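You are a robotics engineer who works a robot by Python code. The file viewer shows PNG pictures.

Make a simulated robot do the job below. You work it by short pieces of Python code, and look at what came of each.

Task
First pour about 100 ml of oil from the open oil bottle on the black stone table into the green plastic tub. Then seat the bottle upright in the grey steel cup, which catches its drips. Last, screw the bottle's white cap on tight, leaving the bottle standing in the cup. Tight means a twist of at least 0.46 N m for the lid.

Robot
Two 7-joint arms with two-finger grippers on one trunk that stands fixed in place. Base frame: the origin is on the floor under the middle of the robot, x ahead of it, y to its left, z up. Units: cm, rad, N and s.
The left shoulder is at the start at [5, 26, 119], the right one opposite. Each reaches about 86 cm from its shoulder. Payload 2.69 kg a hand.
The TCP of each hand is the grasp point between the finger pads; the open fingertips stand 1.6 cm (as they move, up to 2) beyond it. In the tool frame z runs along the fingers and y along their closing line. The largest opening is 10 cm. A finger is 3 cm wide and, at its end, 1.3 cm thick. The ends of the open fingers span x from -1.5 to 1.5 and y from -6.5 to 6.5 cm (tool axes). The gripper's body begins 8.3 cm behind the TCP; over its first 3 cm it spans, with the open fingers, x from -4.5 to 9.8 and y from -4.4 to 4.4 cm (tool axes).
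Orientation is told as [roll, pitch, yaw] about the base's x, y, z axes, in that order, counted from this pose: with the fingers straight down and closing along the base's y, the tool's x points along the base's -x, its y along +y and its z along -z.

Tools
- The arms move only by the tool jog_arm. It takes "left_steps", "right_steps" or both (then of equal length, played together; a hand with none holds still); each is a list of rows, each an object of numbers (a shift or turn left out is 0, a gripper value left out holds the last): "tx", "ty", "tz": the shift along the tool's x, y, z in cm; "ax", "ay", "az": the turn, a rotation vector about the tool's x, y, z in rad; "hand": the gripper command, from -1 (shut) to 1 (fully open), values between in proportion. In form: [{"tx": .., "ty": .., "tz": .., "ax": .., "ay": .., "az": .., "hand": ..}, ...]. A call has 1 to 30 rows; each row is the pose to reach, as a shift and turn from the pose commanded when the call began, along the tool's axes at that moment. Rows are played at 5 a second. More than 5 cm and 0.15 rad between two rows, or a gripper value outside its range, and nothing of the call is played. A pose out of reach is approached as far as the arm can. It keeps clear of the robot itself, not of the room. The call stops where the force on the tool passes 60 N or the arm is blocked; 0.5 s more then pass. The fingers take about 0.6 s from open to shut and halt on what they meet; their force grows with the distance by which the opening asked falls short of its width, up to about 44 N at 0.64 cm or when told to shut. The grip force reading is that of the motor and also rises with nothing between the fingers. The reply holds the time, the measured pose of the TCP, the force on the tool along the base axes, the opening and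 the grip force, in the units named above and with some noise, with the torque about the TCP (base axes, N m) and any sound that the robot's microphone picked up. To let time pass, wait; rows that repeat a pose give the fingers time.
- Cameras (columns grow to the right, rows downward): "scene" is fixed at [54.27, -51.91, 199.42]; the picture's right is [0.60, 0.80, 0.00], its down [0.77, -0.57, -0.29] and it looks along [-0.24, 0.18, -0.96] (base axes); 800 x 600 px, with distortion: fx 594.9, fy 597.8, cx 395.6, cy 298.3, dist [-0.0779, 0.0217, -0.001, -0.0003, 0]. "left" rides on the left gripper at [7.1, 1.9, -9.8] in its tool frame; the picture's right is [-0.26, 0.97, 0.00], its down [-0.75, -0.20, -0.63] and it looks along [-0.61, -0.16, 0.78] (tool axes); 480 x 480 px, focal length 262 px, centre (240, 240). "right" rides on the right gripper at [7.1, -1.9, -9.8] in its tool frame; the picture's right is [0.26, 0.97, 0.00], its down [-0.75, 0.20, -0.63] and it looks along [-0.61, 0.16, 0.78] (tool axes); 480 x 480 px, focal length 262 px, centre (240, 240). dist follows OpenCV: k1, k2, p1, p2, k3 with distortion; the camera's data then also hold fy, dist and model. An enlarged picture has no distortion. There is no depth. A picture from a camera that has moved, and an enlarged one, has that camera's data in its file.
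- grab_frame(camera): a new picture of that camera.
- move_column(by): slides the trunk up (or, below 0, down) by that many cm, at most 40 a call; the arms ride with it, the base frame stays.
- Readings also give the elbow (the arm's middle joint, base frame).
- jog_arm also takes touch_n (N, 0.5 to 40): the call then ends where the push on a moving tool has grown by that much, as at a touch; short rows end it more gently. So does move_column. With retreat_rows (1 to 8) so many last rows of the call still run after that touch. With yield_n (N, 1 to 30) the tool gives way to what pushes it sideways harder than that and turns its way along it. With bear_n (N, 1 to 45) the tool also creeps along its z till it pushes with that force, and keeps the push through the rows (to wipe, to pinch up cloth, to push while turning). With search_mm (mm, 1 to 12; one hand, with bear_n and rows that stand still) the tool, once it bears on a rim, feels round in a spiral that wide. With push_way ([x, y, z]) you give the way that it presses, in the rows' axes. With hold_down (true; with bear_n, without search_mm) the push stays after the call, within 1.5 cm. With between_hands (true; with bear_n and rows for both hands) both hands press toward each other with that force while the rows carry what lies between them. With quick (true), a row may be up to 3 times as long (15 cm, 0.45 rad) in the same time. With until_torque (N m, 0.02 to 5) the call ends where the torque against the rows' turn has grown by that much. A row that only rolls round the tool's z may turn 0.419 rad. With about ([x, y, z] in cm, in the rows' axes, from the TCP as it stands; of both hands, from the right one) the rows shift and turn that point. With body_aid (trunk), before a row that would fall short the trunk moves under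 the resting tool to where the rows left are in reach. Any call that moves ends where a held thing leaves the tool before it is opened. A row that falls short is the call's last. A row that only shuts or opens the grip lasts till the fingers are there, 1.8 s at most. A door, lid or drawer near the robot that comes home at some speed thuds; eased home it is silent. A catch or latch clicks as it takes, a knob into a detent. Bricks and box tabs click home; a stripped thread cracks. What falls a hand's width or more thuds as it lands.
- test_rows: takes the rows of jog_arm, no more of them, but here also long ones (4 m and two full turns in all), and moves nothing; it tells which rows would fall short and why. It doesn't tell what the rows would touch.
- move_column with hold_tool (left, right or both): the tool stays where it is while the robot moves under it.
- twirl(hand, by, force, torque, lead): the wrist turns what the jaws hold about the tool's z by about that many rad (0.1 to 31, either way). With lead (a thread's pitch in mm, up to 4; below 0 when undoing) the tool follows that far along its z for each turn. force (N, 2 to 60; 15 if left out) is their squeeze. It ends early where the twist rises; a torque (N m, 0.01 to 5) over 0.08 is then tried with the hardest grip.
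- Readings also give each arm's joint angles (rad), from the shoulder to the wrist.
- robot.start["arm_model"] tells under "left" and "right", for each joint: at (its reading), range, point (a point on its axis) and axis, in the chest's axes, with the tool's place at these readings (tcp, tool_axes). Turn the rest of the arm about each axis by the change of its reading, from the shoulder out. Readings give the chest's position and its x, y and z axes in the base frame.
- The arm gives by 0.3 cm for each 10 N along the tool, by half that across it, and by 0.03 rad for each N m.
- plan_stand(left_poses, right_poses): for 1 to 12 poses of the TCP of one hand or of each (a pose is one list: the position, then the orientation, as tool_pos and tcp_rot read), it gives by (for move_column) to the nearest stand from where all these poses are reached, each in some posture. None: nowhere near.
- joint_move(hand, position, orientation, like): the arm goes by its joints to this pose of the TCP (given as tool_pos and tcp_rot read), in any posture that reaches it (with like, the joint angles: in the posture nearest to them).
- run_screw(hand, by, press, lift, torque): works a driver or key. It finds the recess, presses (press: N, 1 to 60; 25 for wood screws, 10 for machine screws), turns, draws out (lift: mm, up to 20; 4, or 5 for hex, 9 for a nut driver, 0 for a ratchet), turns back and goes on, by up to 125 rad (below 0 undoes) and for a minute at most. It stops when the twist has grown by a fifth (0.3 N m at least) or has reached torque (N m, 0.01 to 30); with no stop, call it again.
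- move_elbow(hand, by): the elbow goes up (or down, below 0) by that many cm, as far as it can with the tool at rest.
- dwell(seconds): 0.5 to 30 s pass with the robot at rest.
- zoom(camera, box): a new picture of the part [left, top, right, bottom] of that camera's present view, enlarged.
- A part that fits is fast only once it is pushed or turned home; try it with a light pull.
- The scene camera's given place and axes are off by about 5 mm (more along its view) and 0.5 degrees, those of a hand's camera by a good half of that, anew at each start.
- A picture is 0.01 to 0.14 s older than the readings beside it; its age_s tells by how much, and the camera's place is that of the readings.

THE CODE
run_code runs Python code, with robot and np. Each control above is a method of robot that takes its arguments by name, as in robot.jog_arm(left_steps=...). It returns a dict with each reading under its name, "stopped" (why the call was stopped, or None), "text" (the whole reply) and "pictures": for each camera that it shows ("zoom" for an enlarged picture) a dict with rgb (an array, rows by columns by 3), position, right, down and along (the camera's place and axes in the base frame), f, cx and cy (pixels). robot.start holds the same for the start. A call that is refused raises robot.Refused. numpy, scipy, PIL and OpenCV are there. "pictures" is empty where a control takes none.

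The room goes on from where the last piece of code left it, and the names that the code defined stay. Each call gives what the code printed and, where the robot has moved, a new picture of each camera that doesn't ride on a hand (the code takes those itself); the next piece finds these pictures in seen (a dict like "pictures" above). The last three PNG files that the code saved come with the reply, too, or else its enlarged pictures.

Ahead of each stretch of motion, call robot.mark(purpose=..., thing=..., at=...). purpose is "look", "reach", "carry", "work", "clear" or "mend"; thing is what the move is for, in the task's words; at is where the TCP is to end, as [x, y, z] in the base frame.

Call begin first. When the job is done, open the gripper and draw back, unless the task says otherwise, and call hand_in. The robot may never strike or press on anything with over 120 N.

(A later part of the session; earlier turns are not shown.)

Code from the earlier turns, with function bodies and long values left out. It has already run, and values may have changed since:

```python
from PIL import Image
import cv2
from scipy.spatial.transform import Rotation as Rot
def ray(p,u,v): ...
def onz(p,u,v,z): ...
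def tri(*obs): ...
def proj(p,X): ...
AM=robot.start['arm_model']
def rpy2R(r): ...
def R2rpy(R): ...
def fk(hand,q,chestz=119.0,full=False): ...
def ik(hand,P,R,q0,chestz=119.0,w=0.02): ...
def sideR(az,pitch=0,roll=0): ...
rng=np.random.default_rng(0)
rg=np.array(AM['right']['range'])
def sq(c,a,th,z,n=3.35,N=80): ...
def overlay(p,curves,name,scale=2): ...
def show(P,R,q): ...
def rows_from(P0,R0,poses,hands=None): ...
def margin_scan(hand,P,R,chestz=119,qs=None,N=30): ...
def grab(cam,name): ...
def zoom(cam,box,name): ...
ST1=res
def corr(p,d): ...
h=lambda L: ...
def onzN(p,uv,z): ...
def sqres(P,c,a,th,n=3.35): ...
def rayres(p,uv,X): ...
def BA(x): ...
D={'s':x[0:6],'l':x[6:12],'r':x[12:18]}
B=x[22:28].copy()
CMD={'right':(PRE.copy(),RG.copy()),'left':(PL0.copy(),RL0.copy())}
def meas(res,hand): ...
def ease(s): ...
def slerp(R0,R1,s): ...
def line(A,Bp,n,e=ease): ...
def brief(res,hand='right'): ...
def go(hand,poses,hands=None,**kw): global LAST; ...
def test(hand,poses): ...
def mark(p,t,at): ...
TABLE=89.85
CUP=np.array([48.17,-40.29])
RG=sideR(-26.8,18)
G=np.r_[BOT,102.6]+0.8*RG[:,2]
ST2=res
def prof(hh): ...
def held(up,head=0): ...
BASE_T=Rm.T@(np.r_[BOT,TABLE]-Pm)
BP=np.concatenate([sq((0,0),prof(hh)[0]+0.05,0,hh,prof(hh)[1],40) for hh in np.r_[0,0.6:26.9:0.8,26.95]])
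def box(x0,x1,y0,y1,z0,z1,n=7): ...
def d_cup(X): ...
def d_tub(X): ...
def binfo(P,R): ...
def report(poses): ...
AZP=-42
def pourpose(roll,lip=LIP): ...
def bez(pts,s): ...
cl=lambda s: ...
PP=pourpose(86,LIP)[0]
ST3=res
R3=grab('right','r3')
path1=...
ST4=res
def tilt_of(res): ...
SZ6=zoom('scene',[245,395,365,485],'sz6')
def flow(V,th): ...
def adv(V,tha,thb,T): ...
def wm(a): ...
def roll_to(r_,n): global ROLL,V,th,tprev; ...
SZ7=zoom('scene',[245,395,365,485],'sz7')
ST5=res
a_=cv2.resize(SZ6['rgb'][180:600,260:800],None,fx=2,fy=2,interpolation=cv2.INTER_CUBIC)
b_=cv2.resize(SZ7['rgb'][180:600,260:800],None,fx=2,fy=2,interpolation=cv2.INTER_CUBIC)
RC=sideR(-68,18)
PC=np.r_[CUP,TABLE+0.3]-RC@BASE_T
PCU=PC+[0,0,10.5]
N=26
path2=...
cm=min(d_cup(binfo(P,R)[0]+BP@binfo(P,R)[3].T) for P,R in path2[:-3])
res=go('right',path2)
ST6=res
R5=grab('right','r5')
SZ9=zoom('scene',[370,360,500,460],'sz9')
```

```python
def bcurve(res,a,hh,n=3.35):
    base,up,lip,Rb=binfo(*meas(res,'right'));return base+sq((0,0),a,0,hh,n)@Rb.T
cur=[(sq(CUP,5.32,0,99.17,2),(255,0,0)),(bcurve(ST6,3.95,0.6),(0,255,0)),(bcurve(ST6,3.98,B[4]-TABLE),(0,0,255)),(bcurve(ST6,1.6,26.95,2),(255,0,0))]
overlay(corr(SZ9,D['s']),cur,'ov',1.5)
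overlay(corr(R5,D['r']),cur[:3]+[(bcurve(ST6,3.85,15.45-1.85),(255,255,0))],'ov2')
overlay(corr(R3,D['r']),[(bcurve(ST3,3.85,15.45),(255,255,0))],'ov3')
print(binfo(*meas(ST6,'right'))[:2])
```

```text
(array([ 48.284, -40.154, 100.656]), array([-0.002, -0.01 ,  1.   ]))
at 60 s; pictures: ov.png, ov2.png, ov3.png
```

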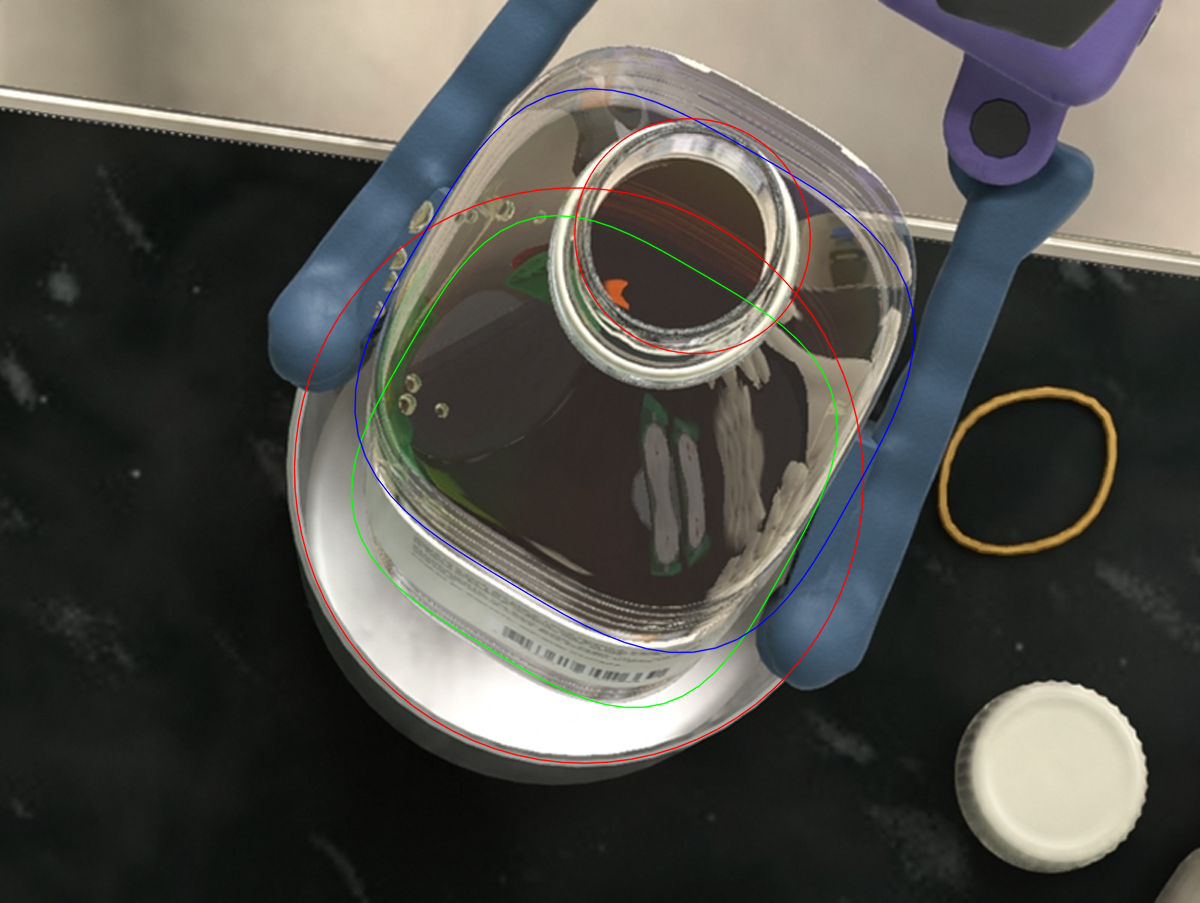

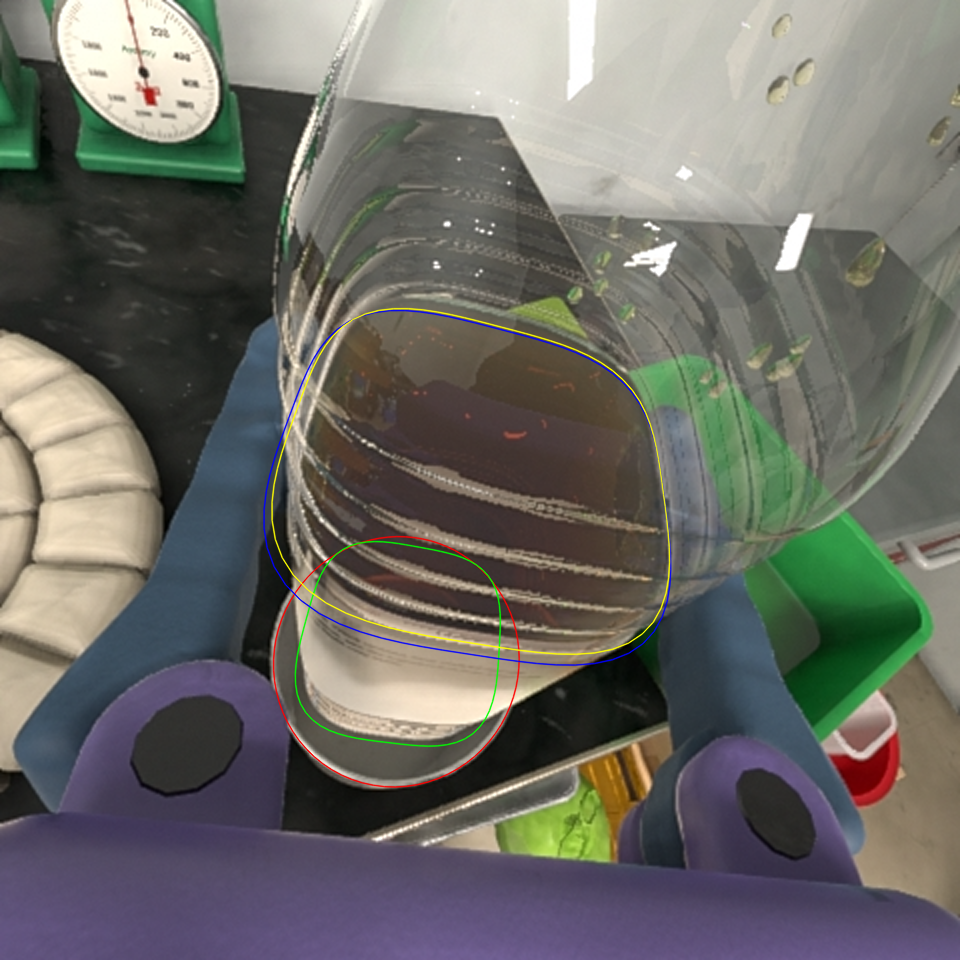

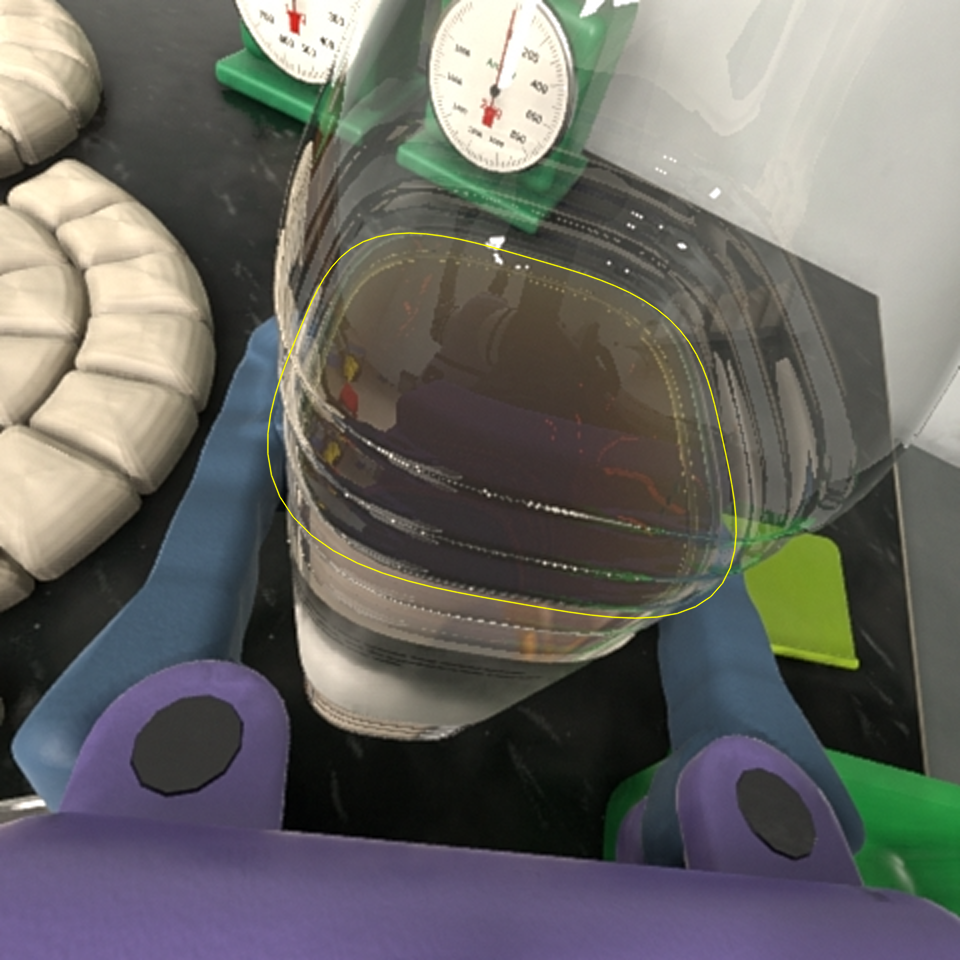

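```python
RC2=Rot.from_rotvec([-0.012,0.004,0]).as_matrix()@RC
PC2=np.r_[CUP,TABLE+0.3]-RC2@BASE_T
mark('carry','oil bottle into grey steel cup',PC2)
poses=line(CMD['right'],(PC2+[0,0,9.3],RC2),3,lambda s:s)+line((PC2+[0,0,9.3],RC2),(PC2+[0,0,0.7],RC2),18,lambda s:s)+line((PC2+[0,0,0.7],RC2),(PC2+[0,0,-0.7],RC2),8,lambda s:s)
res=go('right',poses,touch_n=4);brief(res);print(res['stopped'],PC2);ST7=res
print(binfo(*meas(res,'right'))[:2])
R6=grab('right','r6');SZ10=zoom('scene',[370,360,500,460],'sz10')
```

```text
clock: 65.8
right_tool_pos: [48.58, -40.92, 102.72]
right_tcp_rot: [0.034, 1.263, 1.991]
right_ft_force: [-0.5, 0.3, -4.9]
right_torque: [0.02, -0.01, 0.02]
right_gripper_width: 7.64
right_grasp_force: 40.1
right_joint angles: [0.319, 0.089, -0.161, 2.033, -1.075, -1.688, -2.34]
right_elbow: [17.01, -28.57, 88.51]
right joints allow a turn about the tool's z of: [1.047, -0.873]
chest position: [-0.08, -0.02, 119.1]
stopped in row 27 (right hand): the force on the tool changed by as much as was asked; the commanded pose now lies on the row's line, as far along as the tool got
stopped in row 27 (right hand): the force on the tool changed by as much as was asked; the commanded pose now lies on the row's line, as far along as the tool got [ 48.49  -40.874 102.652]
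(array([ 48.219, -40.311,  90.22 ]), array([0.007, 0.003, 1.   ]))
at 66 s; pictures: scene, r6.png, sz10.png
```

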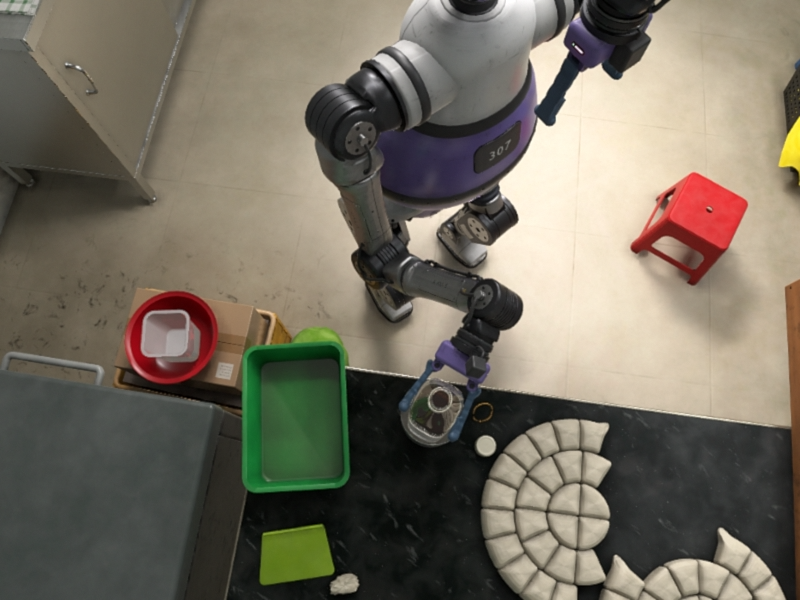

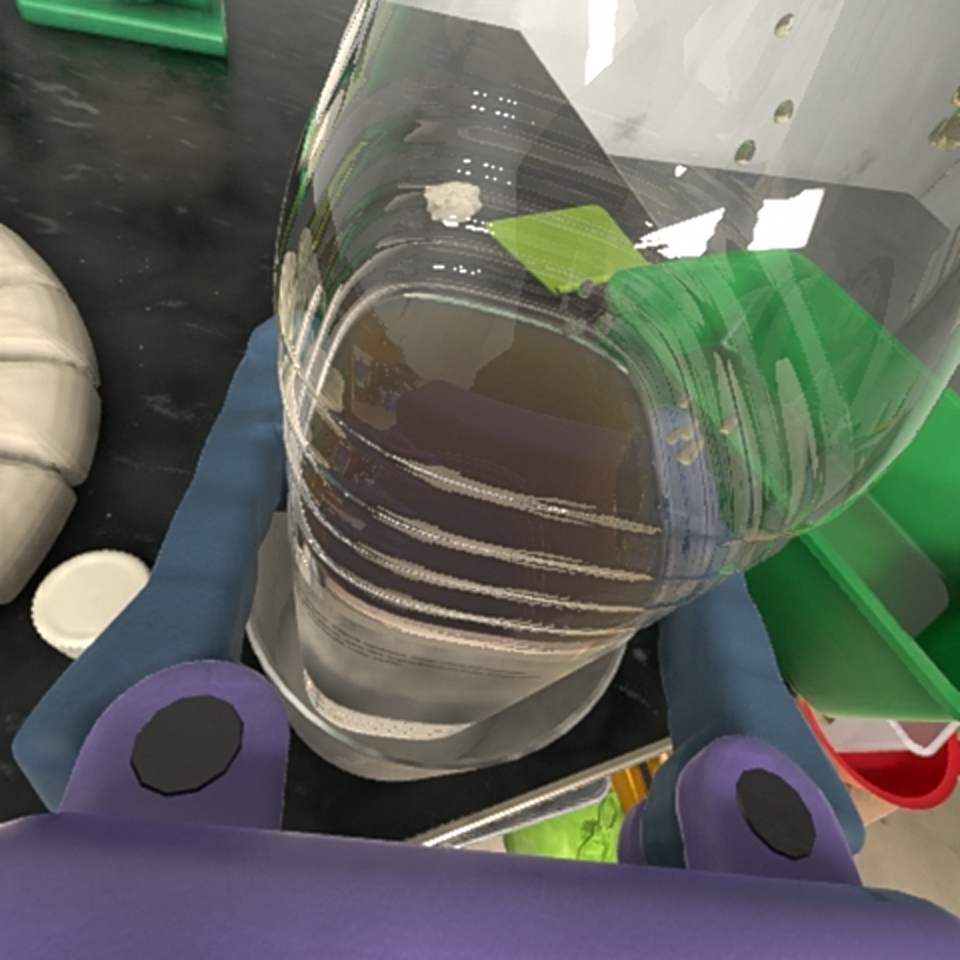

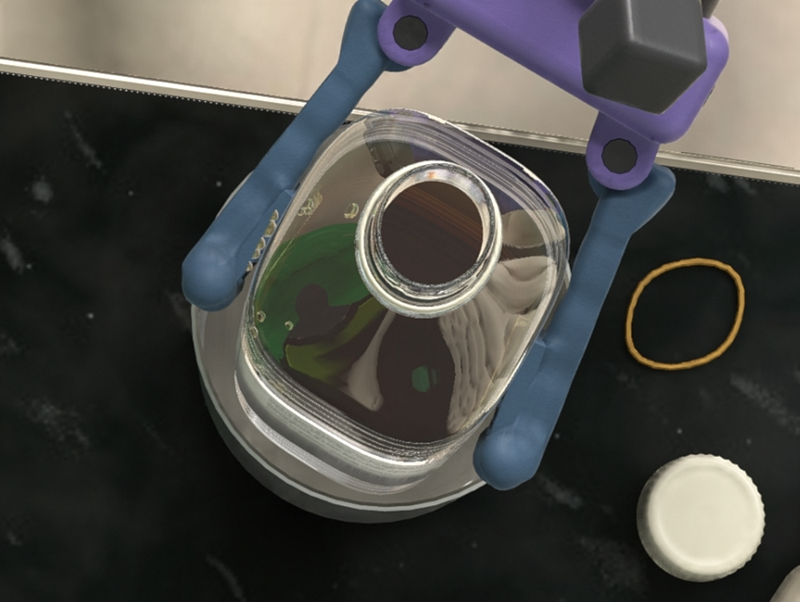

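```python
def jac(hand,q):
    m=AM[hand];R=np.eye(3);t=np.zeros(3);ax=[];ps=[]
    for i in range(7):
        a=np.array(m['axis'][i]);a=a/np.linalg.norm(a);p=np.array(m['point'][i]);ax.append(R@a);ps.append(R@p+t)
        Ri=Rot.from_rotvec(a*(q[i]-m['at'][i])).as_matrix();t=t+R@(p-Ri@p);R=R@Ri
    P=R@np.array(m['tcp'])+t
    return np.array([np.r_[np.cross(a,P-p),20*a] for a,p in zip(ax,ps)]).T
def track(hand,q,poses,chestz=119.05,sub=4):
    q=np.array(q,float);out=[];rg=np.array(AM[hand]['range'])
    for P,R in poses:
        for it in range(60):
            p,r=fk(hand,q,chestz);e=np.r_[P-p,20*Rot.from_matrix(R@r.T).as_rotvec()];n=np.linalg.norm(e)
            if n<0.02:break
            J=jac(hand,q);q=np.clip(q+J.T@np.linalg.solve(J@J.T+0.5*np.eye(6),e*min(1,0.7/n)),rg[:,0]+0.02,rg[:,1]-0.02)
        out.append(q.copy())
    return out
print(track('right',ST1['right_joint angles'],[(G,RG)])[-1],ST2['right_joint angles'])
print(track('right',ST3['right_joint angles'],path1)[-1],ST4['right_joint angles'])
print(track('right',ST5['right_joint angles'],path2)[-1],ST6['right_joint angles'])
print(track('right',ST6['right_joint angles'],[(PC2,RC2)])[-1],ST7['right_joint angles'])
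def downR(az):
    a=np.radians(az);x=np.array([np.cos(a),np.sin(a),0]);z=np.array([0,0,-1.]);return np.stack([x,np.cross(z,x),z],1)
CAP=np.array([58.12,-35.45])
bb,_,_,Rb=binfo(*meas(ST7,'right'));BW=bb+BP@Rb.T
def segd(X,a,b):
    t=np.clip((X-a)@(b-a)/((b-a)@(b-a)),0,1);return np.linalg.norm(X-(a+np.outer(t,b-a)),axis=1).min()
def boxd(Xt,lo,hi):
    q=np.maximum(np.array(lo)-Xt,Xt-np.array(hi));return (np.linalg.norm(np.maximum(q,0),axis=1)+np.minimum(q.max(1),0)).min()
def clear(hand,q,chestz=119.05):
    P,R,pts=fk(hand,q,chestz,True);Xt=(BW-P)@R
    hd=min(boxd(Xt,[-1.5,4.3,-8],[1.5,6.5,2]),boxd(Xt,[-1.5,-6.5,-8],[1.5,-4.3,2]),boxd(Xt,[-4.5,-4.5,-14],[9.8,4.5,-8.3]))
    return np.array([segd(BW,pts[3],pts[5])-4,np.linalg.norm(BW-pts[5],axis=1).min()-6,hd])
sols=[]
for i in range(150):
    q,e=ik('right',np.r_[CAP,91.8],downR(26),rng.uniform(rg[:,0],rg[:,1]))
    if e<0.05: sols.append((clear('right',q)[0],q))
sols.sort(key=lambda t:-t[0])
for c_,q in sols:
    if c_>0: print(clear('right',q),q,fk('right',q,full=True)[2][3])
```

```text
[ 0.167  1.068 -0.181  1.972  0.046 -1.034 -2.014] [0.169, 1.08, -0.192, 1.976, 0.038, -1.037, -1.997]
[ 0.086  0.548  0.213  2.133 -0.21  -1.289 -1.228] [0.086, 0.559, 0.206, 2.135, -0.208, -1.297, -1.218]
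[ 0.616  0.26  -0.27   2.084 -0.938 -1.987 -2.503] [0.611, 0.243, -0.257, 2.087, -0.951, -1.972, -2.517]
[ 0.355  0.249 -0.277  2.027 -0.961 -1.832 -2.241] [0.319, 0.089, -0.161, 2.033, -1.075, -1.688, -2.34]
[3.18  1.588 2.374] [ 1.779 -0.367  2.148  1.288  1.218  1.16  -1.244] [ 35.954 -15.729 124.43 ]
[3.169 1.588 2.374] [ 1.741 -0.388  2.078  1.288  1.279  1.201 -1.258] [ 35.922 -15.133 123.34 ]
[3.165 1.586 2.374] [ 1.914 -0.255  2.422  1.288 -2.197 -1.005  1.991] [ 35.887 -18.943 128.45 ]
[3.157 1.587 2.374] [ 1.713 -0.401  2.028  1.288 -1.821 -1.229  1.875] [ 35.888 -14.753 122.546]
[3.157 1.586 2.374] [ 1.713 -0.401  2.028  1.288 -1.821 -1.229  1.875] [ 35.888 -14.753 122.546]
[3.157 1.586 2.374] [ 1.713 -0.401  2.028  1.288 -1.821 -1.229  1.875] [ 35.888 -14.753 122.546]
[3.157 1.586 2.374] [ 1.713 -0.401  2.028  1.288 -1.821 -1.229  1.875] [ 35.888 -14.753 122.546]
[3.129 1.588 2.374] [ 1.96  -0.198  2.532  1.288  0.815  0.948 -1.093] [ 35.765 -20.64  129.859]
[3.12  1.586 2.374] [ 1.968 -0.187  2.551  1.288 -2.351 -0.938  2.06 ] [ 35.736 -20.953 130.088]
[3.114 1.588 2.374] [ 1.973 -0.179  2.566  1.288  0.772  0.931 -1.072] [ 35.714 -21.206 130.258]
[3.114 1.588 2.374] [ 1.973 -0.179  2.566  1.288  0.772  0.931 -1.072] [ 35.714 -21.206 130.258]
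[3.114 1.588 2.374] [ 1.973 -0.179  2.566  1.288  0.772  0.931 -1.072] [ 35.714 -21.206 130.258]
[3.114 1.588 2.374] [ 1.973 -0.179  2.566  1.288  0.772  0.931 -1.072] [ 35.714 -21.206 130.258]
[3.113 1.586 2.374] [ 1.973 -0.179  2.566  1.288 -2.369 -0.931  2.069] [ 35.714 -21.199 130.257]
[3.113 1.586 2.374] [ 1.973 -0.179  2.566  1.288 -2.369 -0.931  2.069] [ 35.714 -21.199 130.257]
[2.2   1.588 2.374] [ 1.177 -0.401  1.114  1.289  2.005  1.735 -1.221] [ 34.041 -14.758 107.894]
[2.2   1.588 2.374] [ 1.177 -0.401  1.114  1.289  2.005  1.735 -1.221] [ 34.041 -14.758 107.894]
[2.2   1.588 2.374] [ 1.177 -0.401  1.114  1.289  2.005  1.735 -1.221] [ 34.041 -14.758 107.894]
[2.2   1.588 2.374] [ 1.177 -0.401  1.114  1.289  2.005  1.735 -1.221] [ 34.041 -14.758 107.894]
[2.2   1.586 2.374] [ 1.177 -0.401  1.114  1.289 -1.136 -1.735  1.921] [ 34.038 -14.758 107.886]
[2.2   1.586 2.374] [ 1.177 -0.401  1.114  1.289 -1.136 -1.735  1.921] [ 34.038 -14.758 107.886]
[2.2   1.586 2.374] [ 1.177 -0.401  1.114  1.289 -1.136 -1.735  1.921] [ 34.038 -14.758 107.886]
[2.2   1.586 2.374] [ 1.177 -0.401  1.114  1.289 -1.136 -1.735  1.921] [ 34.038 -14.758 107.886]
[2.2   1.586 2.374] [ 1.177 -0.401  1.114  1.289 -1.136 -1.735  1.921] [ 34.038 -14.758 107.886]
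[2.042 1.586 2.374] [ 1.14  -0.383  1.047  1.289 -1.081 -1.771  1.939] [ 33.817 -15.269 106.853]
[1.532 1.588 2.374] [ 1.042 -0.318  0.86   1.289  2.227  1.868 -1.138] [ 33.14  -17.124 104.083]
[1.467 1.586 2.374] [ 1.032 -0.309  0.838  1.289 -0.894 -1.879  2.013] [ 33.054 -17.377 103.777]
[1.022 1.588 2.374] [ 0.97  -0.248  0.705  1.289  2.384  1.944 -1.066] [ 32.513 -19.162 101.988]
[0.416 1.586 2.374] [ 0.911 -0.169  0.559  1.289 -0.592 -2.007  2.162] [ 31.878 -21.507 100.278]
[0.416 1.586 2.374] [ 0.911 -0.169  0.559  1.289 -0.592 -2.007  2.162] [ 31.878 -21.507 100.278]
[0.416 1.586 2.374] [ 0.911 -0.169  0.559  1.289 -0.592 -2.007  2.162] [ 31.878 -21.507 100.278]
[0.416 1.588 2.374] [ 0.911 -0.169  0.559  1.289  2.549  2.007 -0.98 ] [ 31.881 -21.507 100.282]
[0.416 1.588 2.374] [ 0.911 -0.169  0.559  1.289  2.549  2.007 -0.98 ] [ 31.881 -21.507 100.282]
[0.416 1.588 2.374] [ 0.911 -0.169  0.559  1.289  2.549  2.007 -0.98 ] [ 31.881 -21.507 100.282]
[0.416 1.588 2.374] [ 0.911 -0.169  0.559  1.289  2.549  2.007 -0.98 ] [ 31.881 -21.507 100.282]
[0.416 1.588 2.374] [ 0.911 -0.169  0.559  1.289  2.549  2.007 -0.98 ] [ 31.881 -21.507 100.281]
at 66 s; pictures: none, as the robot has not moved
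```

```python
NECK=np.array([48.25,-40.3])
def arc(P,R,qs,N=25,sg=0.4):
    o=[]
    for i in range(N):
        q,e=ik('right',np.array(P,float),R,np.array(qs)+rng.normal(0,sg,7))
        if e<0.05:o.append(q)
    o.sort(key=lambda q:q[2]);return o
qU1=np.array([1.85,-0.3,2.3,1.29,1.05,1.1,-1.2]);qU2=np.array([1.85,-0.3,2.3,1.29,-2.1,-1.1,1.95])
for P in ([*CAP,100],[*CAP,110],[*CAP,121],[*NECK,121],[*NECK,117]):
    o=arc(P,downR(26),qU1,12);print(P)
    for q in (o[0],o[-1]): print('  ',q,fk('right',q,full=True)[2][3],clear('right',q))
Pc,Rc=CMD['right']
RET=(Pc-9*Rc[:,2]+[0,0,2],Rc)
qret=track('right',ST7['right_joint angles'],[RET])[-1];print(RET[0],qret)
for qU in (qU1,qU2):
    q,e=ik('right',np.r_[CAP+[1,1],112],downR(26),qU);print(q,e)
    for s_ in np.linspace(0,1,11):
        qq=qret+(q-qret)*s_;P,R,pts=fk('right',qq,full=True);print('  ',P,R[:,2],pts[3],pts[5],clear('right',qq))
```

```text
[np.float64(58.12), np.float64(-35.45), 100]
   [ 1.889 -0.401  2.06   1.31   1.183  1.316 -1.239] [ 34.797 -14.726 127.842] [5.516 3.93  2.352]
   [ 2.126 -0.198  2.542  1.31   0.704  1.061 -1.042] [ 33.552 -20.621 134.778] [5.417 3.931 2.352]
[np.float64(58.12), np.float64(-35.45), 110]
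   [ 1.998 -0.401  1.945  1.243  1.137  1.521 -1.21 ] [ 33.605 -14.815 131.238] [11.9   10.323  4.972]
   [ 2.283 -0.183  2.537  1.243  0.591  1.247 -0.973] [ 30.784 -21.098 139.106] [12.225 10.323  4.972]
[np.float64(58.12), np.float64(-35.45), 121]
   [ 2.015 -0.345  1.659  1.035  1.239  1.836 -1.17 ] [ 33.728 -16.716 132.477] [19.398 20.116  8.961]
   [ 2.341 -0.19   2.391  1.035  0.626  1.545 -0.954] [ 29.464 -21.115 140.697] [21.241 20.117  8.961]
[np.float64(48.25), np.float64(-40.3), 121]
   [ 2.284 -0.401  1.913  1.474  0.925  1.616 -1.426] [ 28.964 -14.836 138.855] [20.173 18.406  3.37 ]
   [ 2.594 -0.199  2.419  1.474  0.5    1.373 -1.147] [ 23.243 -20.779 146.075] [20.406 18.406  3.37 ]
[np.float64(48.25), np.float64(-40.3), 117]
   [ 2.291 -0.401  2.016  1.553  0.914  1.49  -1.426] [ 28.927 -14.762 138.858] [16.413 14.413  2.797]
   [ 2.536 -0.228  2.4    1.553  0.574  1.287 -1.203] [ 24.681 -19.858 144.847] [16.413 14.413  2.797]
[ 45.362 -32.969 107.445] [ 0.392 -0.036 -0.354  2.12  -1.283 -1.87  -2.473]
[ 2.136 -0.329  2.181  1.169  0.922  1.454 -1.086] 1.3403402925444342e-05
   [ 45.358 -32.971 107.395] [ 0.358 -0.883 -0.303] [ 19.338 -24.143  89.266] [ 38.025 -14.863 113.607] [19.305 17.931  2.432]
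   [ 53.502 -38.209 113.984] [ 0.534 -0.815 -0.225] [ 24.353 -23.667  92.295] [ 42.559 -21.498 118.594] [13.178 12.039 -1.087]
   [ 58.968 -43.636 121.211] [ 0.681 -0.727 -0.092] [ 28.657 -23.204  96.073] [ 45.007 -28.742 123.088] [7.928 6.062 0.121]
   [ 61.122 -49.38  128.591] [ 0.742 -0.661  0.114] [ 32.161 -22.72  100.435] [ 45.907 -35.841 126.254] [4.207 3.801 4.981]
   [ 59.69  -55.722 134.685] [ 0.662 -0.668  0.34 ] [ 34.811 -22.186 105.219] [ 46.119 -42.027 127.719] [ 2.68   4.682 10.512]
   [ 55.478 -62.384 137.215] [ 0.436 -0.77   0.466] [ 36.582 -21.574 110.276] [ 46.544 -46.601 127.659] [ 2.225  5.719 14.829]
   [ 50.769 -67.836 134.338] [ 0.143 -0.918  0.37 ] [ 37.469 -20.863 115.466] [ 47.85  -49.022 126.738] [ 2.306  6.077 16.663]
   [ 48.527 -69.384 126.428] [-0.084 -0.996  0.025] [ 37.478 -20.039 120.66 ] [ 50.263 -48.964 125.915] [ 3.102  5.512 12.726]
   [ 50.472 -64.376 116.882] [-0.147 -0.879 -0.453] [ 36.624 -19.096 125.736] [ 53.492 -46.355 126.177] [4.939 5.129 8.358]
   [ 55.353 -51.991 110.789] [-0.07  -0.518 -0.853] [ 34.931 -18.038 130.569] [ 56.788 -41.379 128.269] [8.21  7.155 2.759]
   [ 59.12 -34.45 112.  ] [ 0. -0. -1.] [ 32.436 -16.876 135.036] [ 59.128 -34.452 132.5  ] [14.289 12.736  6.941]
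[ 2.138 -0.328  2.186  1.169 -2.223 -1.452  2.057] 1.317054333043902e-05
   [ 45.358 -32.971 107.395] [ 0.358 -0.883 -0.303] [ 19.338 -24.143  89.266] [ 38.025 -14.863 113.607] [19.305 17.931  2.432]
   [ 45.42  -40.76  112.148] [ 0.139 -0.939 -0.315] [ 24.359 -23.672  92.299] [ 42.561 -21.513 118.601] [13.167 12.029 -1.088]
   [ 43.778 -47.539 114.94 ] [-0.06  -0.915 -0.398] [ 28.667 -23.213  96.082] [ 45.003 -28.773 123.1  ] [ 7.907  6.043 -0.718]
   [ 41.614 -52.823 115.537] [-0.209 -0.826 -0.524] [ 32.172 -22.734 100.449] [ 45.894 -35.887 126.266] [4.192 3.8   0.515]
   [ 40.023 -56.275 114.233] [-0.296 -0.692 -0.658] [ 34.822 -22.203 105.24 ] [ 46.095 -42.083 127.723] [2.675 4.693 4.028]
   [ 39.816 -57.695 111.724] [-0.327 -0.538 -0.777] [ 36.592 -21.595 110.303] [ 46.514 -46.662 127.651] [2.226 5.741 2.699]
   [ 41.393 -57.001 108.934] [-0.313 -0.386 -0.868] [ 37.477 -20.887 115.499] [ 47.82  -49.081 126.717] [2.304 6.097 1.194]
   [ 44.72  -54.203 106.836] [-0.269 -0.253 -0.929] [ 37.481 -20.065 120.699] [ 50.24  -49.015 125.885] [ 3.094  5.518 -0.832]
   [ 49.344 -49.39  106.292] [-0.201 -0.146 -0.969] [ 36.621 -19.125 125.78 ] [ 53.479 -46.391 126.146] [4.929 5.115 0.106]
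   [ 54.481 -42.723 107.922] [-0.112 -0.065 -0.992] [ 34.92  -18.068 130.618] [ 56.783 -41.396 128.249] [ 8.197  7.136 -1.011]
   [ 59.12 -34.45 112.  ] [ 0. -0. -1.] [ 32.416 -16.907 135.088] [ 59.125 -34.449 132.5  ] [14.292 12.735  6.941]
at 66 s; pictures: none, as the robot has not moved
```

```python
def track2(hand,q,poses,chestz=119.05,gain=0.08):
    q=np.array(q,float);out=[];rg=np.array(AM[hand]['range'])
    for P,R in poses:
        for it in range(40):
            p,r=fk(hand,q,chestz);e=np.r_[P-p,20*Rot.from_matrix(R@r.T).as_rotvec()];n=np.linalg.norm(e)
            if n<0.02 and it>3:break
            J=jac(hand,q);Ji=J.T@np.linalg.inv(J@J.T+0.5*np.eye(6))
            g=np.maximum(0.35-(q-rg[:,0]),0)**2-np.maximum(0.35-(rg[:,1]-q),0)**2
            q=np.clip(q+Ji@(e*min(1,0.7/n))+(np.eye(7)-Ji@J)@g*gain/0.35,rg[:,0]+0.01,rg[:,1]-0.01)
        out.append((q.copy(),n))
    return out
N=29
PTOP=np.array([59.0,-35.0,120.5])
pathA=[]
for k in range(1,N+1):
    s_=k/N;P=bez([Pc,Pc-20*Rc[:,2],[52,-26,121],PTOP],0.5*ease(s_)+0.5*(1-(1-s_)**2)*ease(cl(k/5)))
    R=sideR(-68,18+72*ease(cl((k-5)/(N-5))),150*(0.5*ease(cl((k-6)/(N-6)))+0.5*cl((k-6)/(N-6))))
    R=slerp(Rc@sideR(-68,18).T,np.eye(3),cl((k-5)/10))@R
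    pathA.append((P,R))
RLH=sideR(-68,5,180);LWAIT=np.array([46,0,108.])
pathAL=line(CMD['left'],(LWAIT,RLH),N-4)+[(LWAIT,RLH)]*4
tr=track2('right',ST7['right_joint angles'],pathA);tl=track2('left',ST7['left_joint angles'],pathAL)
for (P,R),(q,n) in list(zip(pathA,tr))[::2]: print(P,q,round(n,2),fk('right',q,full=True)[2][3],clear('right',q))
for (P,R),(q,n) in list(zip(pathAL,tl))[::4]: print(P,q,round(n,2),fk('left',q,full=True)[2][3])
def steps(p0,poses):
    ps=[p0]+poses
    return max(np.linalg.norm(a[0]-b[0]) for a,b in zip(ps,ps[1:])),max(Rot.from_matrix(a[1].T@b[1]).magnitude() for a,b in zip(ps,ps[1:]))
print(steps(CMD['right'],pathA),steps(CMD['left'],pathAL))
def test2(pl,pr): return robot.test_rows(left_steps=rows_from(*CMD['left'],pl),right_steps=rows_from(*CMD['right'],pr))['text']
print(test2(pathAL,pathA))
LH=np.r_[NECK,105]-2*RLH[:,2]
extraR=[(np.r_[CAP,106],downR(70)),(np.r_[CAP,97],downR(26)),(np.r_[CAP,91.6],downR(26)),(np.r_[CAP,112],downR(120)),(np.r_[NECK+[4,2],123],downR(220)),(np.r_[NECK,121],downR(290)),(np.r_[NECK,117],downR(290)),(np.r_[NECK,117],downR(140)),(np.r_[NECK,117],downR(0))]
extraL=[(LWAIT,RLH)]*3+[(LH-22*RLH[:,2]+[3,0,0],RLH),(LH-7*RLH[:,2],RLH)]+[(LH,RLH)]*4
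print(test2(pathAL[::2]+extraL,pathA[::2]+extraR))
for q,n in track2('right',tr[-1][0],[p for a,b in zip([pathA[-1]]+extraR,extraR) for p in line(a,b,8)])[7::8]: print(q,round(n,2),fk('right',q,full=True)[2][3],clear('right',q))
```

```text
[ 48.468 -40.643 102.816] [ 0.322  0.084 -0.166  2.032 -1.08  -1.692 -2.341] 0.0 [ 17.276 -28.453  88.399] [11.147  9.147  0.284]
[ 47.213 -37.129 104.251] [ 0.336  0.03  -0.246  2.071 -1.167 -1.763 -2.38 ] 0.0 [ 17.721 -26.51   88.487] [14.955 12.969  0.174]
[ 46.255 -32.746 106.873] [ 0.39  -0.058 -0.339  2.083 -1.288 -1.838 -2.449] 0.0 [ 19.261 -23.419  89.283] [19.246 17.711  1.895]
[ 46.294 -30.448 108.977] [ 0.45  -0.144 -0.355  2.065 -1.355 -1.865 -2.448] 0.0 [ 20.86 -20.58  90.5 ] [21.191 20.172  3.885]
[ 46.906 -28.886 111.181] [ 0.538 -0.242 -0.32   2.027 -1.389 -1.894 -2.354] 0.0 [ 22.987 -17.487  92.597] [22.33 21.93  5.46]
[ 48.011 -28.074 113.353] [ 0.657 -0.328 -0.241  1.968 -1.391 -1.936 -2.211] 0.02 [ 25.524 -14.908  95.572] [22.733 22.803  6.544]
[ 49.485 -27.955 115.361] [ 0.801 -0.391 -0.123  1.885 -1.371 -1.991 -2.019] 0.01 [ 28.22  -13.188  99.256] [22.485 22.472  7.274]
[ 51.176 -28.424 117.093] [ 0.959 -0.391  0.03   1.781 -1.346 -1.997 -1.79 ] 2.64 [ 31.139 -13.471 103.097] [20.659 20.781  6.298]
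[ 52.933 -29.334 118.47 ] [ 1.124 -0.391  0.219  1.659 -1.34  -1.997 -1.537] 4.84 [ 33.502 -13.816 107.498] [18.623 19.419  5.797]
[ 54.614 -30.52  119.461] [ 1.292 -0.391  0.439  1.526 -1.359 -1.997 -1.264] 6.04 [ 35.143 -14.199 112.27 ] [16.938 18.677  5.806]
[ 56.108 -31.812 120.082] [ 1.466 -0.391  0.693  1.385 -1.412 -1.997 -0.981] 5.9 [ 35.986 -14.594 117.297] [16.199 18.497  5.942]
[ 57.335 -33.044 120.399] [ 1.642 -0.391  0.975  1.244 -1.506 -1.997 -0.697] 4.06 [ 35.979 -14.941 122.341] [16.617 18.824  5.077]
[ 58.244 -34.068 120.506] [ 1.789 -0.391  1.231  1.118 -1.614 -1.957 -0.428] 1.13 [ 35.34  -15.152 126.411] [17.917 19.656  4.902]
[ 58.806 -34.754 120.511] [ 1.825 -0.348  1.293  1.031 -1.609 -1.981 -0.207] 0.0 [ 35.532 -16.567 127.484] [17.684 19.983  4.63 ]
[ 59.  -35.  120.5] [ 1.847 -0.326  1.34   0.999 -1.628 -1.979 -0.052] 0.0 [ 35.548 -17.269 128.149] [17.525 19.978  4.233]
[ 30.294  -5.753 138.825] [ 2.456 -0.046 -1.37   1.128  2.375 -1.992  1.45 ] 0.0 [ 25.499  22.528 144.708]
[ 31.861  -5.179 135.749] [ 2.438  0.077 -1.405  1.367  2.292 -1.784  1.381] 0.0 [ 26.134  26.586 144.42 ]
[ 34.883  -4.072 129.819] [ 2.332  0.285 -1.419  1.77   2.022 -1.438  1.323] 0.01 [ 28.11   33.395 141.459]
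[ 38.583  -2.717 122.556] [ 2.15   0.519 -1.516  2.155  1.532 -1.033  1.3  ] 0.0 [ 29.746  40.644 135.321]
[ 42.187  -1.397 115.484] [ 1.816  0.724 -1.644  2.313  0.824 -0.662  1.27 ] 0.0 [ 30.304  46.36  125.192]
[ 44.917  -0.397 110.125] [ 1.426  0.826 -1.597  2.21   0.322 -0.289  1.179] 0.0 [ 28.582  48.91  115.513]
[ 46.   0. 108.] [ 1.247  0.832 -1.51   2.118  0.172 -0.109  1.126] 0.0 [ 27.507  49.05  111.564]
[ 46.   0. 108.] [ 1.247  0.832 -1.51   2.118  0.172 -0.109  1.126] 0.0 [ 27.507  49.05  111.564]
(np.float64(2.918019007303842), 0.16235320854817947) (np.float64(2.11301713428621), 0.10955723462519071)
right hand would fall short: row 9, 10, 11, 12, 13, 14, 15, 16, 17, 18, 19, 20, 21, 22, 23, 24, 25, 26, 27, 28, 29 (row 9: the arm would meet the robot's body; short by 0.6 cm and 0.035 rad; another posture of the arm reaches the last pose; with body_aid the robot looks for a place from which the rows are in reach)
left hand would fall short: row 19 (row 19: the arm would meet the other arm; short by 7.8 cm and 0.0 rad; the last pose is in reach with the trunk moved by -15.0 cm; with body_aid the robot looks for a place from which the rows are in reach)
right hand would fall short: row 5, 6, 7, 8, 9, 10, 11, 12, 13, 14, 15, 16, 17, 18, 19, 21, 22, 23, 24 (row 5: the arm would meet the robot's body; short by 0.6 cm and 0.035 rad; another posture of the arm reaches the last pose; with body_aid the robot looks for a place from which the rows are in reach)
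[ 1.587 -0.391  1.364  1.288 -1.524 -1.78   1.082] 3.18 [ 36.242 -15.218 119.908] [ 6.364  6.115 -0.044]
[ 1.231 -0.391  1.046  1.31  -1.153 -1.845  1.911] 0.01 [ 34.722 -15.011 109.566] [4.274 3.336 2.35 ]
[ 1.121 -0.375  1.021  1.287 -1.056 -1.781  1.948] 0.0 [ 33.681 -15.511 106.33 ] [1.894 1.513 2.376]
[ 1.561 -0.372  1.108  1.218 -1.392 -1.996  0.242] 0.0 [ 36.406 -15.682 119.572] [10.994 11.956  0.621]
[ 2.139 -0.391  1.722  1.276 -2.054 -1.791 -1.594] 0.1 [ 31.506 -15.234 135.573] [21.127 20.471  4.676]
[ 2.382 -0.361  2.063  1.476 -2.325 -1.536 -2.827] 0.0 [ 27.373 -15.975 141.183] [20.313 18.355  3.215]
[ 2.423 -0.327  2.215  1.554 -2.388 -1.379 -2.792] 0.0 [ 26.823 -16.917 142.117] [16.363 14.363  2.635]
[ 2.314 -0.391  2.052  1.554 -2.253 -1.469 -0.259] 0.0 [ 28.577 -15.055 139.431] [16.363 14.363  2.648]
[ 2.313 -0.391  2.05   1.554 -2.252 -1.471  2.184] 0.0 [ 28.604 -15.047 139.396] [16.363 14.363  2.726]
at 66 s; pictures: scene
```

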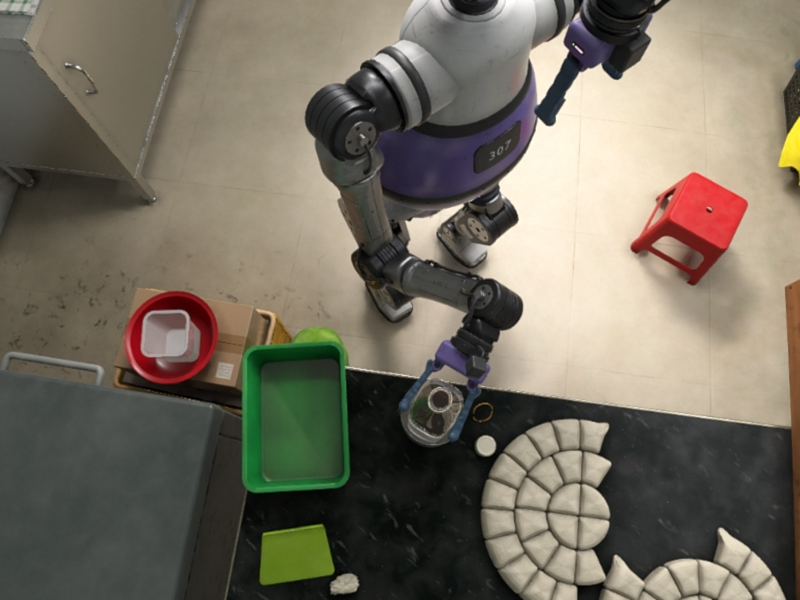

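```python
from scipy.interpolate import CubicSpline
def clear(hand,q,chestz=119.05,w=6.5):
    P,R,pts=fk(hand,q,chestz,True);Xt=(BWC-P)@R
    hd=min(boxd(Xt,[-1.5,w-2.2,-8],[1.5,w,2]),boxd(Xt,[-1.5,-w,-8],[1.5,2.2-w,2]),boxd(Xt,[-4.5,-4.5,-14],[9.8,4.5,-8.3]))
    return np.array([segd(BWC,pts[3],pts[5])-4,np.linalg.norm(BWC-pts[5],axis=1).min()-6,hd])
BWC=np.concatenate([BW]+[sq(CUP,5.42,0,zz,2,40) for zz in (91,93,95,97,99.2)])
RET=(Pc-7*Rc[:,2]+[0,0,1.5],Rc)
pathA=line((Pc,Rc),RET,8)
def trap(s,a=0.25):
    s=cl(s);v=1/(1-a)
    return v*s*s/(2*a) if s<a else 1-v*(1-s)**2/(2*a) if s>1-a else v*(s-a/2)
WP=np.array([[*RET[0],-68,18],[52,-30.3,107,-60,27],[58.5,-30.3,104,-62,50],[59.8,-33.5,99.5,-64,74],[58.3,-35.3,96,-64,90]])
cs=CubicSpline([0,0.25,0.55,0.8,1],WP,bc_type='natural');N=30;pathB=[]
for k in range(1,N+1):
    s_=trap(k/N,0.15);w_=cs(s_);R=sideR(w_[3],w_[4],270*trap(k/N,0.15))
    pathB.append((w_[:3],slerp(Rc@sideR(-68,18).T,np.eye(3),cl(k/8))@R))
CG=(np.r_[CAP,91.7],downR(26));pathC=line(pathB[-1],CG,6)
for gain in (0.02,0.15):
    tr=track2('right',ST7['right_joint angles'],pathA+pathB+pathC,gain=gain)
    for i,((P,R),(q,n)) in enumerate(zip(pathA+pathB+pathC,tr)):
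        if i%3==1: print(i,P,q,round(n,2),fk('right',q,full=True)[2][3],clear('right',q,w=6.5 if i<14 else 4.8))
    print()
print(steps(RET,pathB))
print(test('right',pathA[3::4]+pathB[1::2]+[CG]))
```

```text
1 [ 48.189 -39.954 103.286] [ 0.327  0.074 -0.182  2.044 -1.096 -1.709 -2.354] 0.0 [ 17.455 -28.095  88.445] [11.914  9.914  0.288]
4 [ 46.869 -36.692 105.194] [ 0.352  0.023 -0.258  2.088 -1.18  -1.784 -2.408] 0.0 [ 18.205 -26.266  88.69 ] [15.532 13.622  0.332]
7 [ 46.077 -34.736 106.339] [ 0.369 -0.013 -0.304  2.107 -1.238 -1.822 -2.443] 0.0 [ 18.689 -24.97   88.922] [17.598 15.866  1.096]
10 [ 46.99 -33.91 106.54] [ 0.385 -0.06  -0.288  2.09  -1.235 -1.795 -2.277] 0.0 [ 19.144 -23.471  89.223] [17.987 16.241  0.813]
13 [ 49.52  -31.801 106.972] [ 0.435 -0.172 -0.243  2.033 -1.218 -1.736 -1.819] 0.0 [ 20.438 -19.886  90.41 ] [18.887 17.104  1.779]
16 [ 52.362 -30.147 106.958] [ 0.51  -0.282 -0.162  1.941 -1.195 -1.701 -1.305] 0.0 [ 22.171 -16.508  92.388] [19.13  17.41   4.061]
19 [ 55.226 -29.528 106.185] [ 0.619 -0.366 -0.036  1.812 -1.165 -1.706 -0.766] 0.0 [ 24.496 -14.119  95.086] [18.381 16.791  4.693]
22 [ 57.691 -29.885 104.761] [ 0.745 -0.391  0.108  1.67  -1.102 -1.758 -0.201] 0.0 [ 27.206 -13.621  97.862] [16.56  15.285  4.683]
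25 [ 59.295 -31.071 102.858] [ 0.864 -0.391  0.28   1.543 -1.033 -1.809  0.348] 0.0 [ 29.609 -13.949 100.498] [13.768 12.762  4.385]
28 [ 59.879 -32.672 100.699] [ 0.97  -0.382  0.482  1.441 -0.991 -1.844  0.862] 0.0 [ 31.541 -14.547 102.953] [10.447  9.266  3.521]
31 [ 59.545 -34.069  98.547] [ 1.052 -0.362  0.669  1.366 -0.975 -1.879  1.361] 0.0 [ 32.954 -15.464 104.834] [7.128 6.171 2.673]
34 [ 58.673 -34.999  96.672] [ 1.109 -0.343  0.826  1.317 -0.984 -1.909  1.811] 0.0 [ 33.867 -16.294 106.131] [4.38  4.098 2.783]
37 [ 58.3 -35.3  96. ] [ 1.128 -0.334  0.882  1.3   -0.991 -1.919  1.975] 0.0 [ 34.174 -16.648 106.568] [3.392 3.49  2.58 ]
40 [ 58.21  -35.375  93.85 ] [ 1.095 -0.336  0.895  1.296 -0.975 -1.881  1.98 ] 0.0 [ 33.73  -16.592 105.612] [2.434 2.42  2.472]
43 [ 58.12 -35.45  91.7 ] [ 1.063 -0.336  0.905  1.288 -0.955 -1.843  1.987] 0.0 [ 33.28  -16.621 104.667] [1.623 1.541 1.399]

1 [ 48.189 -39.954 103.286] [ 0.327  0.073 -0.181  2.044 -1.097 -1.708 -2.354] 0.0 [ 17.447 -28.047  88.439] [11.914  9.914  0.288]
4 [ 46.869 -36.692 105.194] [ 0.349  0.011 -0.25   2.088 -1.189 -1.771 -2.413] 0.0 [ 18.109 -25.864  88.648] [15.559 13.622  0.332]
7 [ 46.077 -34.736 106.339] [ 0.358 -0.05  -0.281  2.107 -1.262 -1.785 -2.456] 0.0 [ 18.347 -23.804  88.831] [17.725 15.866  1.096]
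10 [ 46.99 -33.91 106.54] [ 0.371 -0.109 -0.258  2.09  -1.267 -1.745 -2.294] 0.0 [ 18.691 -21.923  89.183] [18.163 16.241  0.813]
13 [ 49.52  -31.801 106.972] [ 0.429 -0.196 -0.228  2.033 -1.235 -1.712 -1.827] 0.0 [ 20.21  -19.126  90.46 ] [18.964 17.104  1.779]
16 [ 52.362 -30.147 106.958] [ 0.517 -0.249 -0.185  1.941 -1.17  -1.733 -1.291] 0.0 [ 22.467 -17.525  92.238] [18.987 17.41   4.06 ]
19 [ 55.226 -29.528 106.185] [ 0.625 -0.282 -0.102  1.812 -1.093 -1.784 -0.728] 0.0 [ 25.134 -16.618  94.51 ] [17.923 16.79   4.692]
22 [ 57.691 -29.885 104.761] [ 0.739 -0.305  0.025  1.67  -1.014 -1.835 -0.156] 0.0 [ 27.693 -16.141  97.069] [15.966 15.286  4.683]
25 [ 59.295 -31.071 102.858] [ 0.844 -0.315  0.191  1.543 -0.94  -1.876  0.394] 0.0 [ 29.849 -16.141  99.546] [13.2   12.765  4.385]
28 [ 59.879 -32.672 100.699] [ 0.937 -0.315  0.384  1.441 -0.892 -1.906  0.91 ] 0.0 [ 31.565 -16.494 101.764] [9.912 9.266 3.521]
31 [ 59.545 -34.069  98.547] [ 1.015 -0.314  0.582  1.366 -0.889 -1.928  1.4  ] 0.0 [ 32.83  -16.849 103.674] [6.737 6.171 2.674]
34 [ 58.673 -34.999  96.672] [ 1.079 -0.316  0.765  1.317 -0.925 -1.941  1.836] 0.0 [ 33.719 -17.073 105.264] [4.132 4.098 2.783]
37 [ 58.3 -35.3  96. ] [ 1.109 -0.319  0.845  1.3   -0.956 -1.938  1.989] 0.0 [ 34.074 -17.077 106.029] [3.253 3.49  2.58 ]
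40 [ 58.21  -35.375  93.85 ] [ 1.082 -0.326  0.868  1.296 -0.949 -1.895  1.99 ] 0.0 [ 33.642 -16.894 105.221] [2.345 2.42  2.472]
43 [ 58.12 -35.45  91.7 ] [ 1.045 -0.321  0.869  1.287 -0.921 -1.861  2.001] 0.0 [ 33.141 -17.024 104.146] [1.519 1.541 1.399]

(np.float64(1.1817418449855202), 0.2025448497200886)
right hand would fall short: row 12, 13, 14, 15, 16, 17, 18 (row 12: joint 3, 7 at its end (1 is at the shoulder); short by 0.3 cm and 0.89 rad; another posture of the arm reaches the last pose; with body_aid the robot looks for a place from which the rows are in reach)
at 66 s; pictures: scene
```

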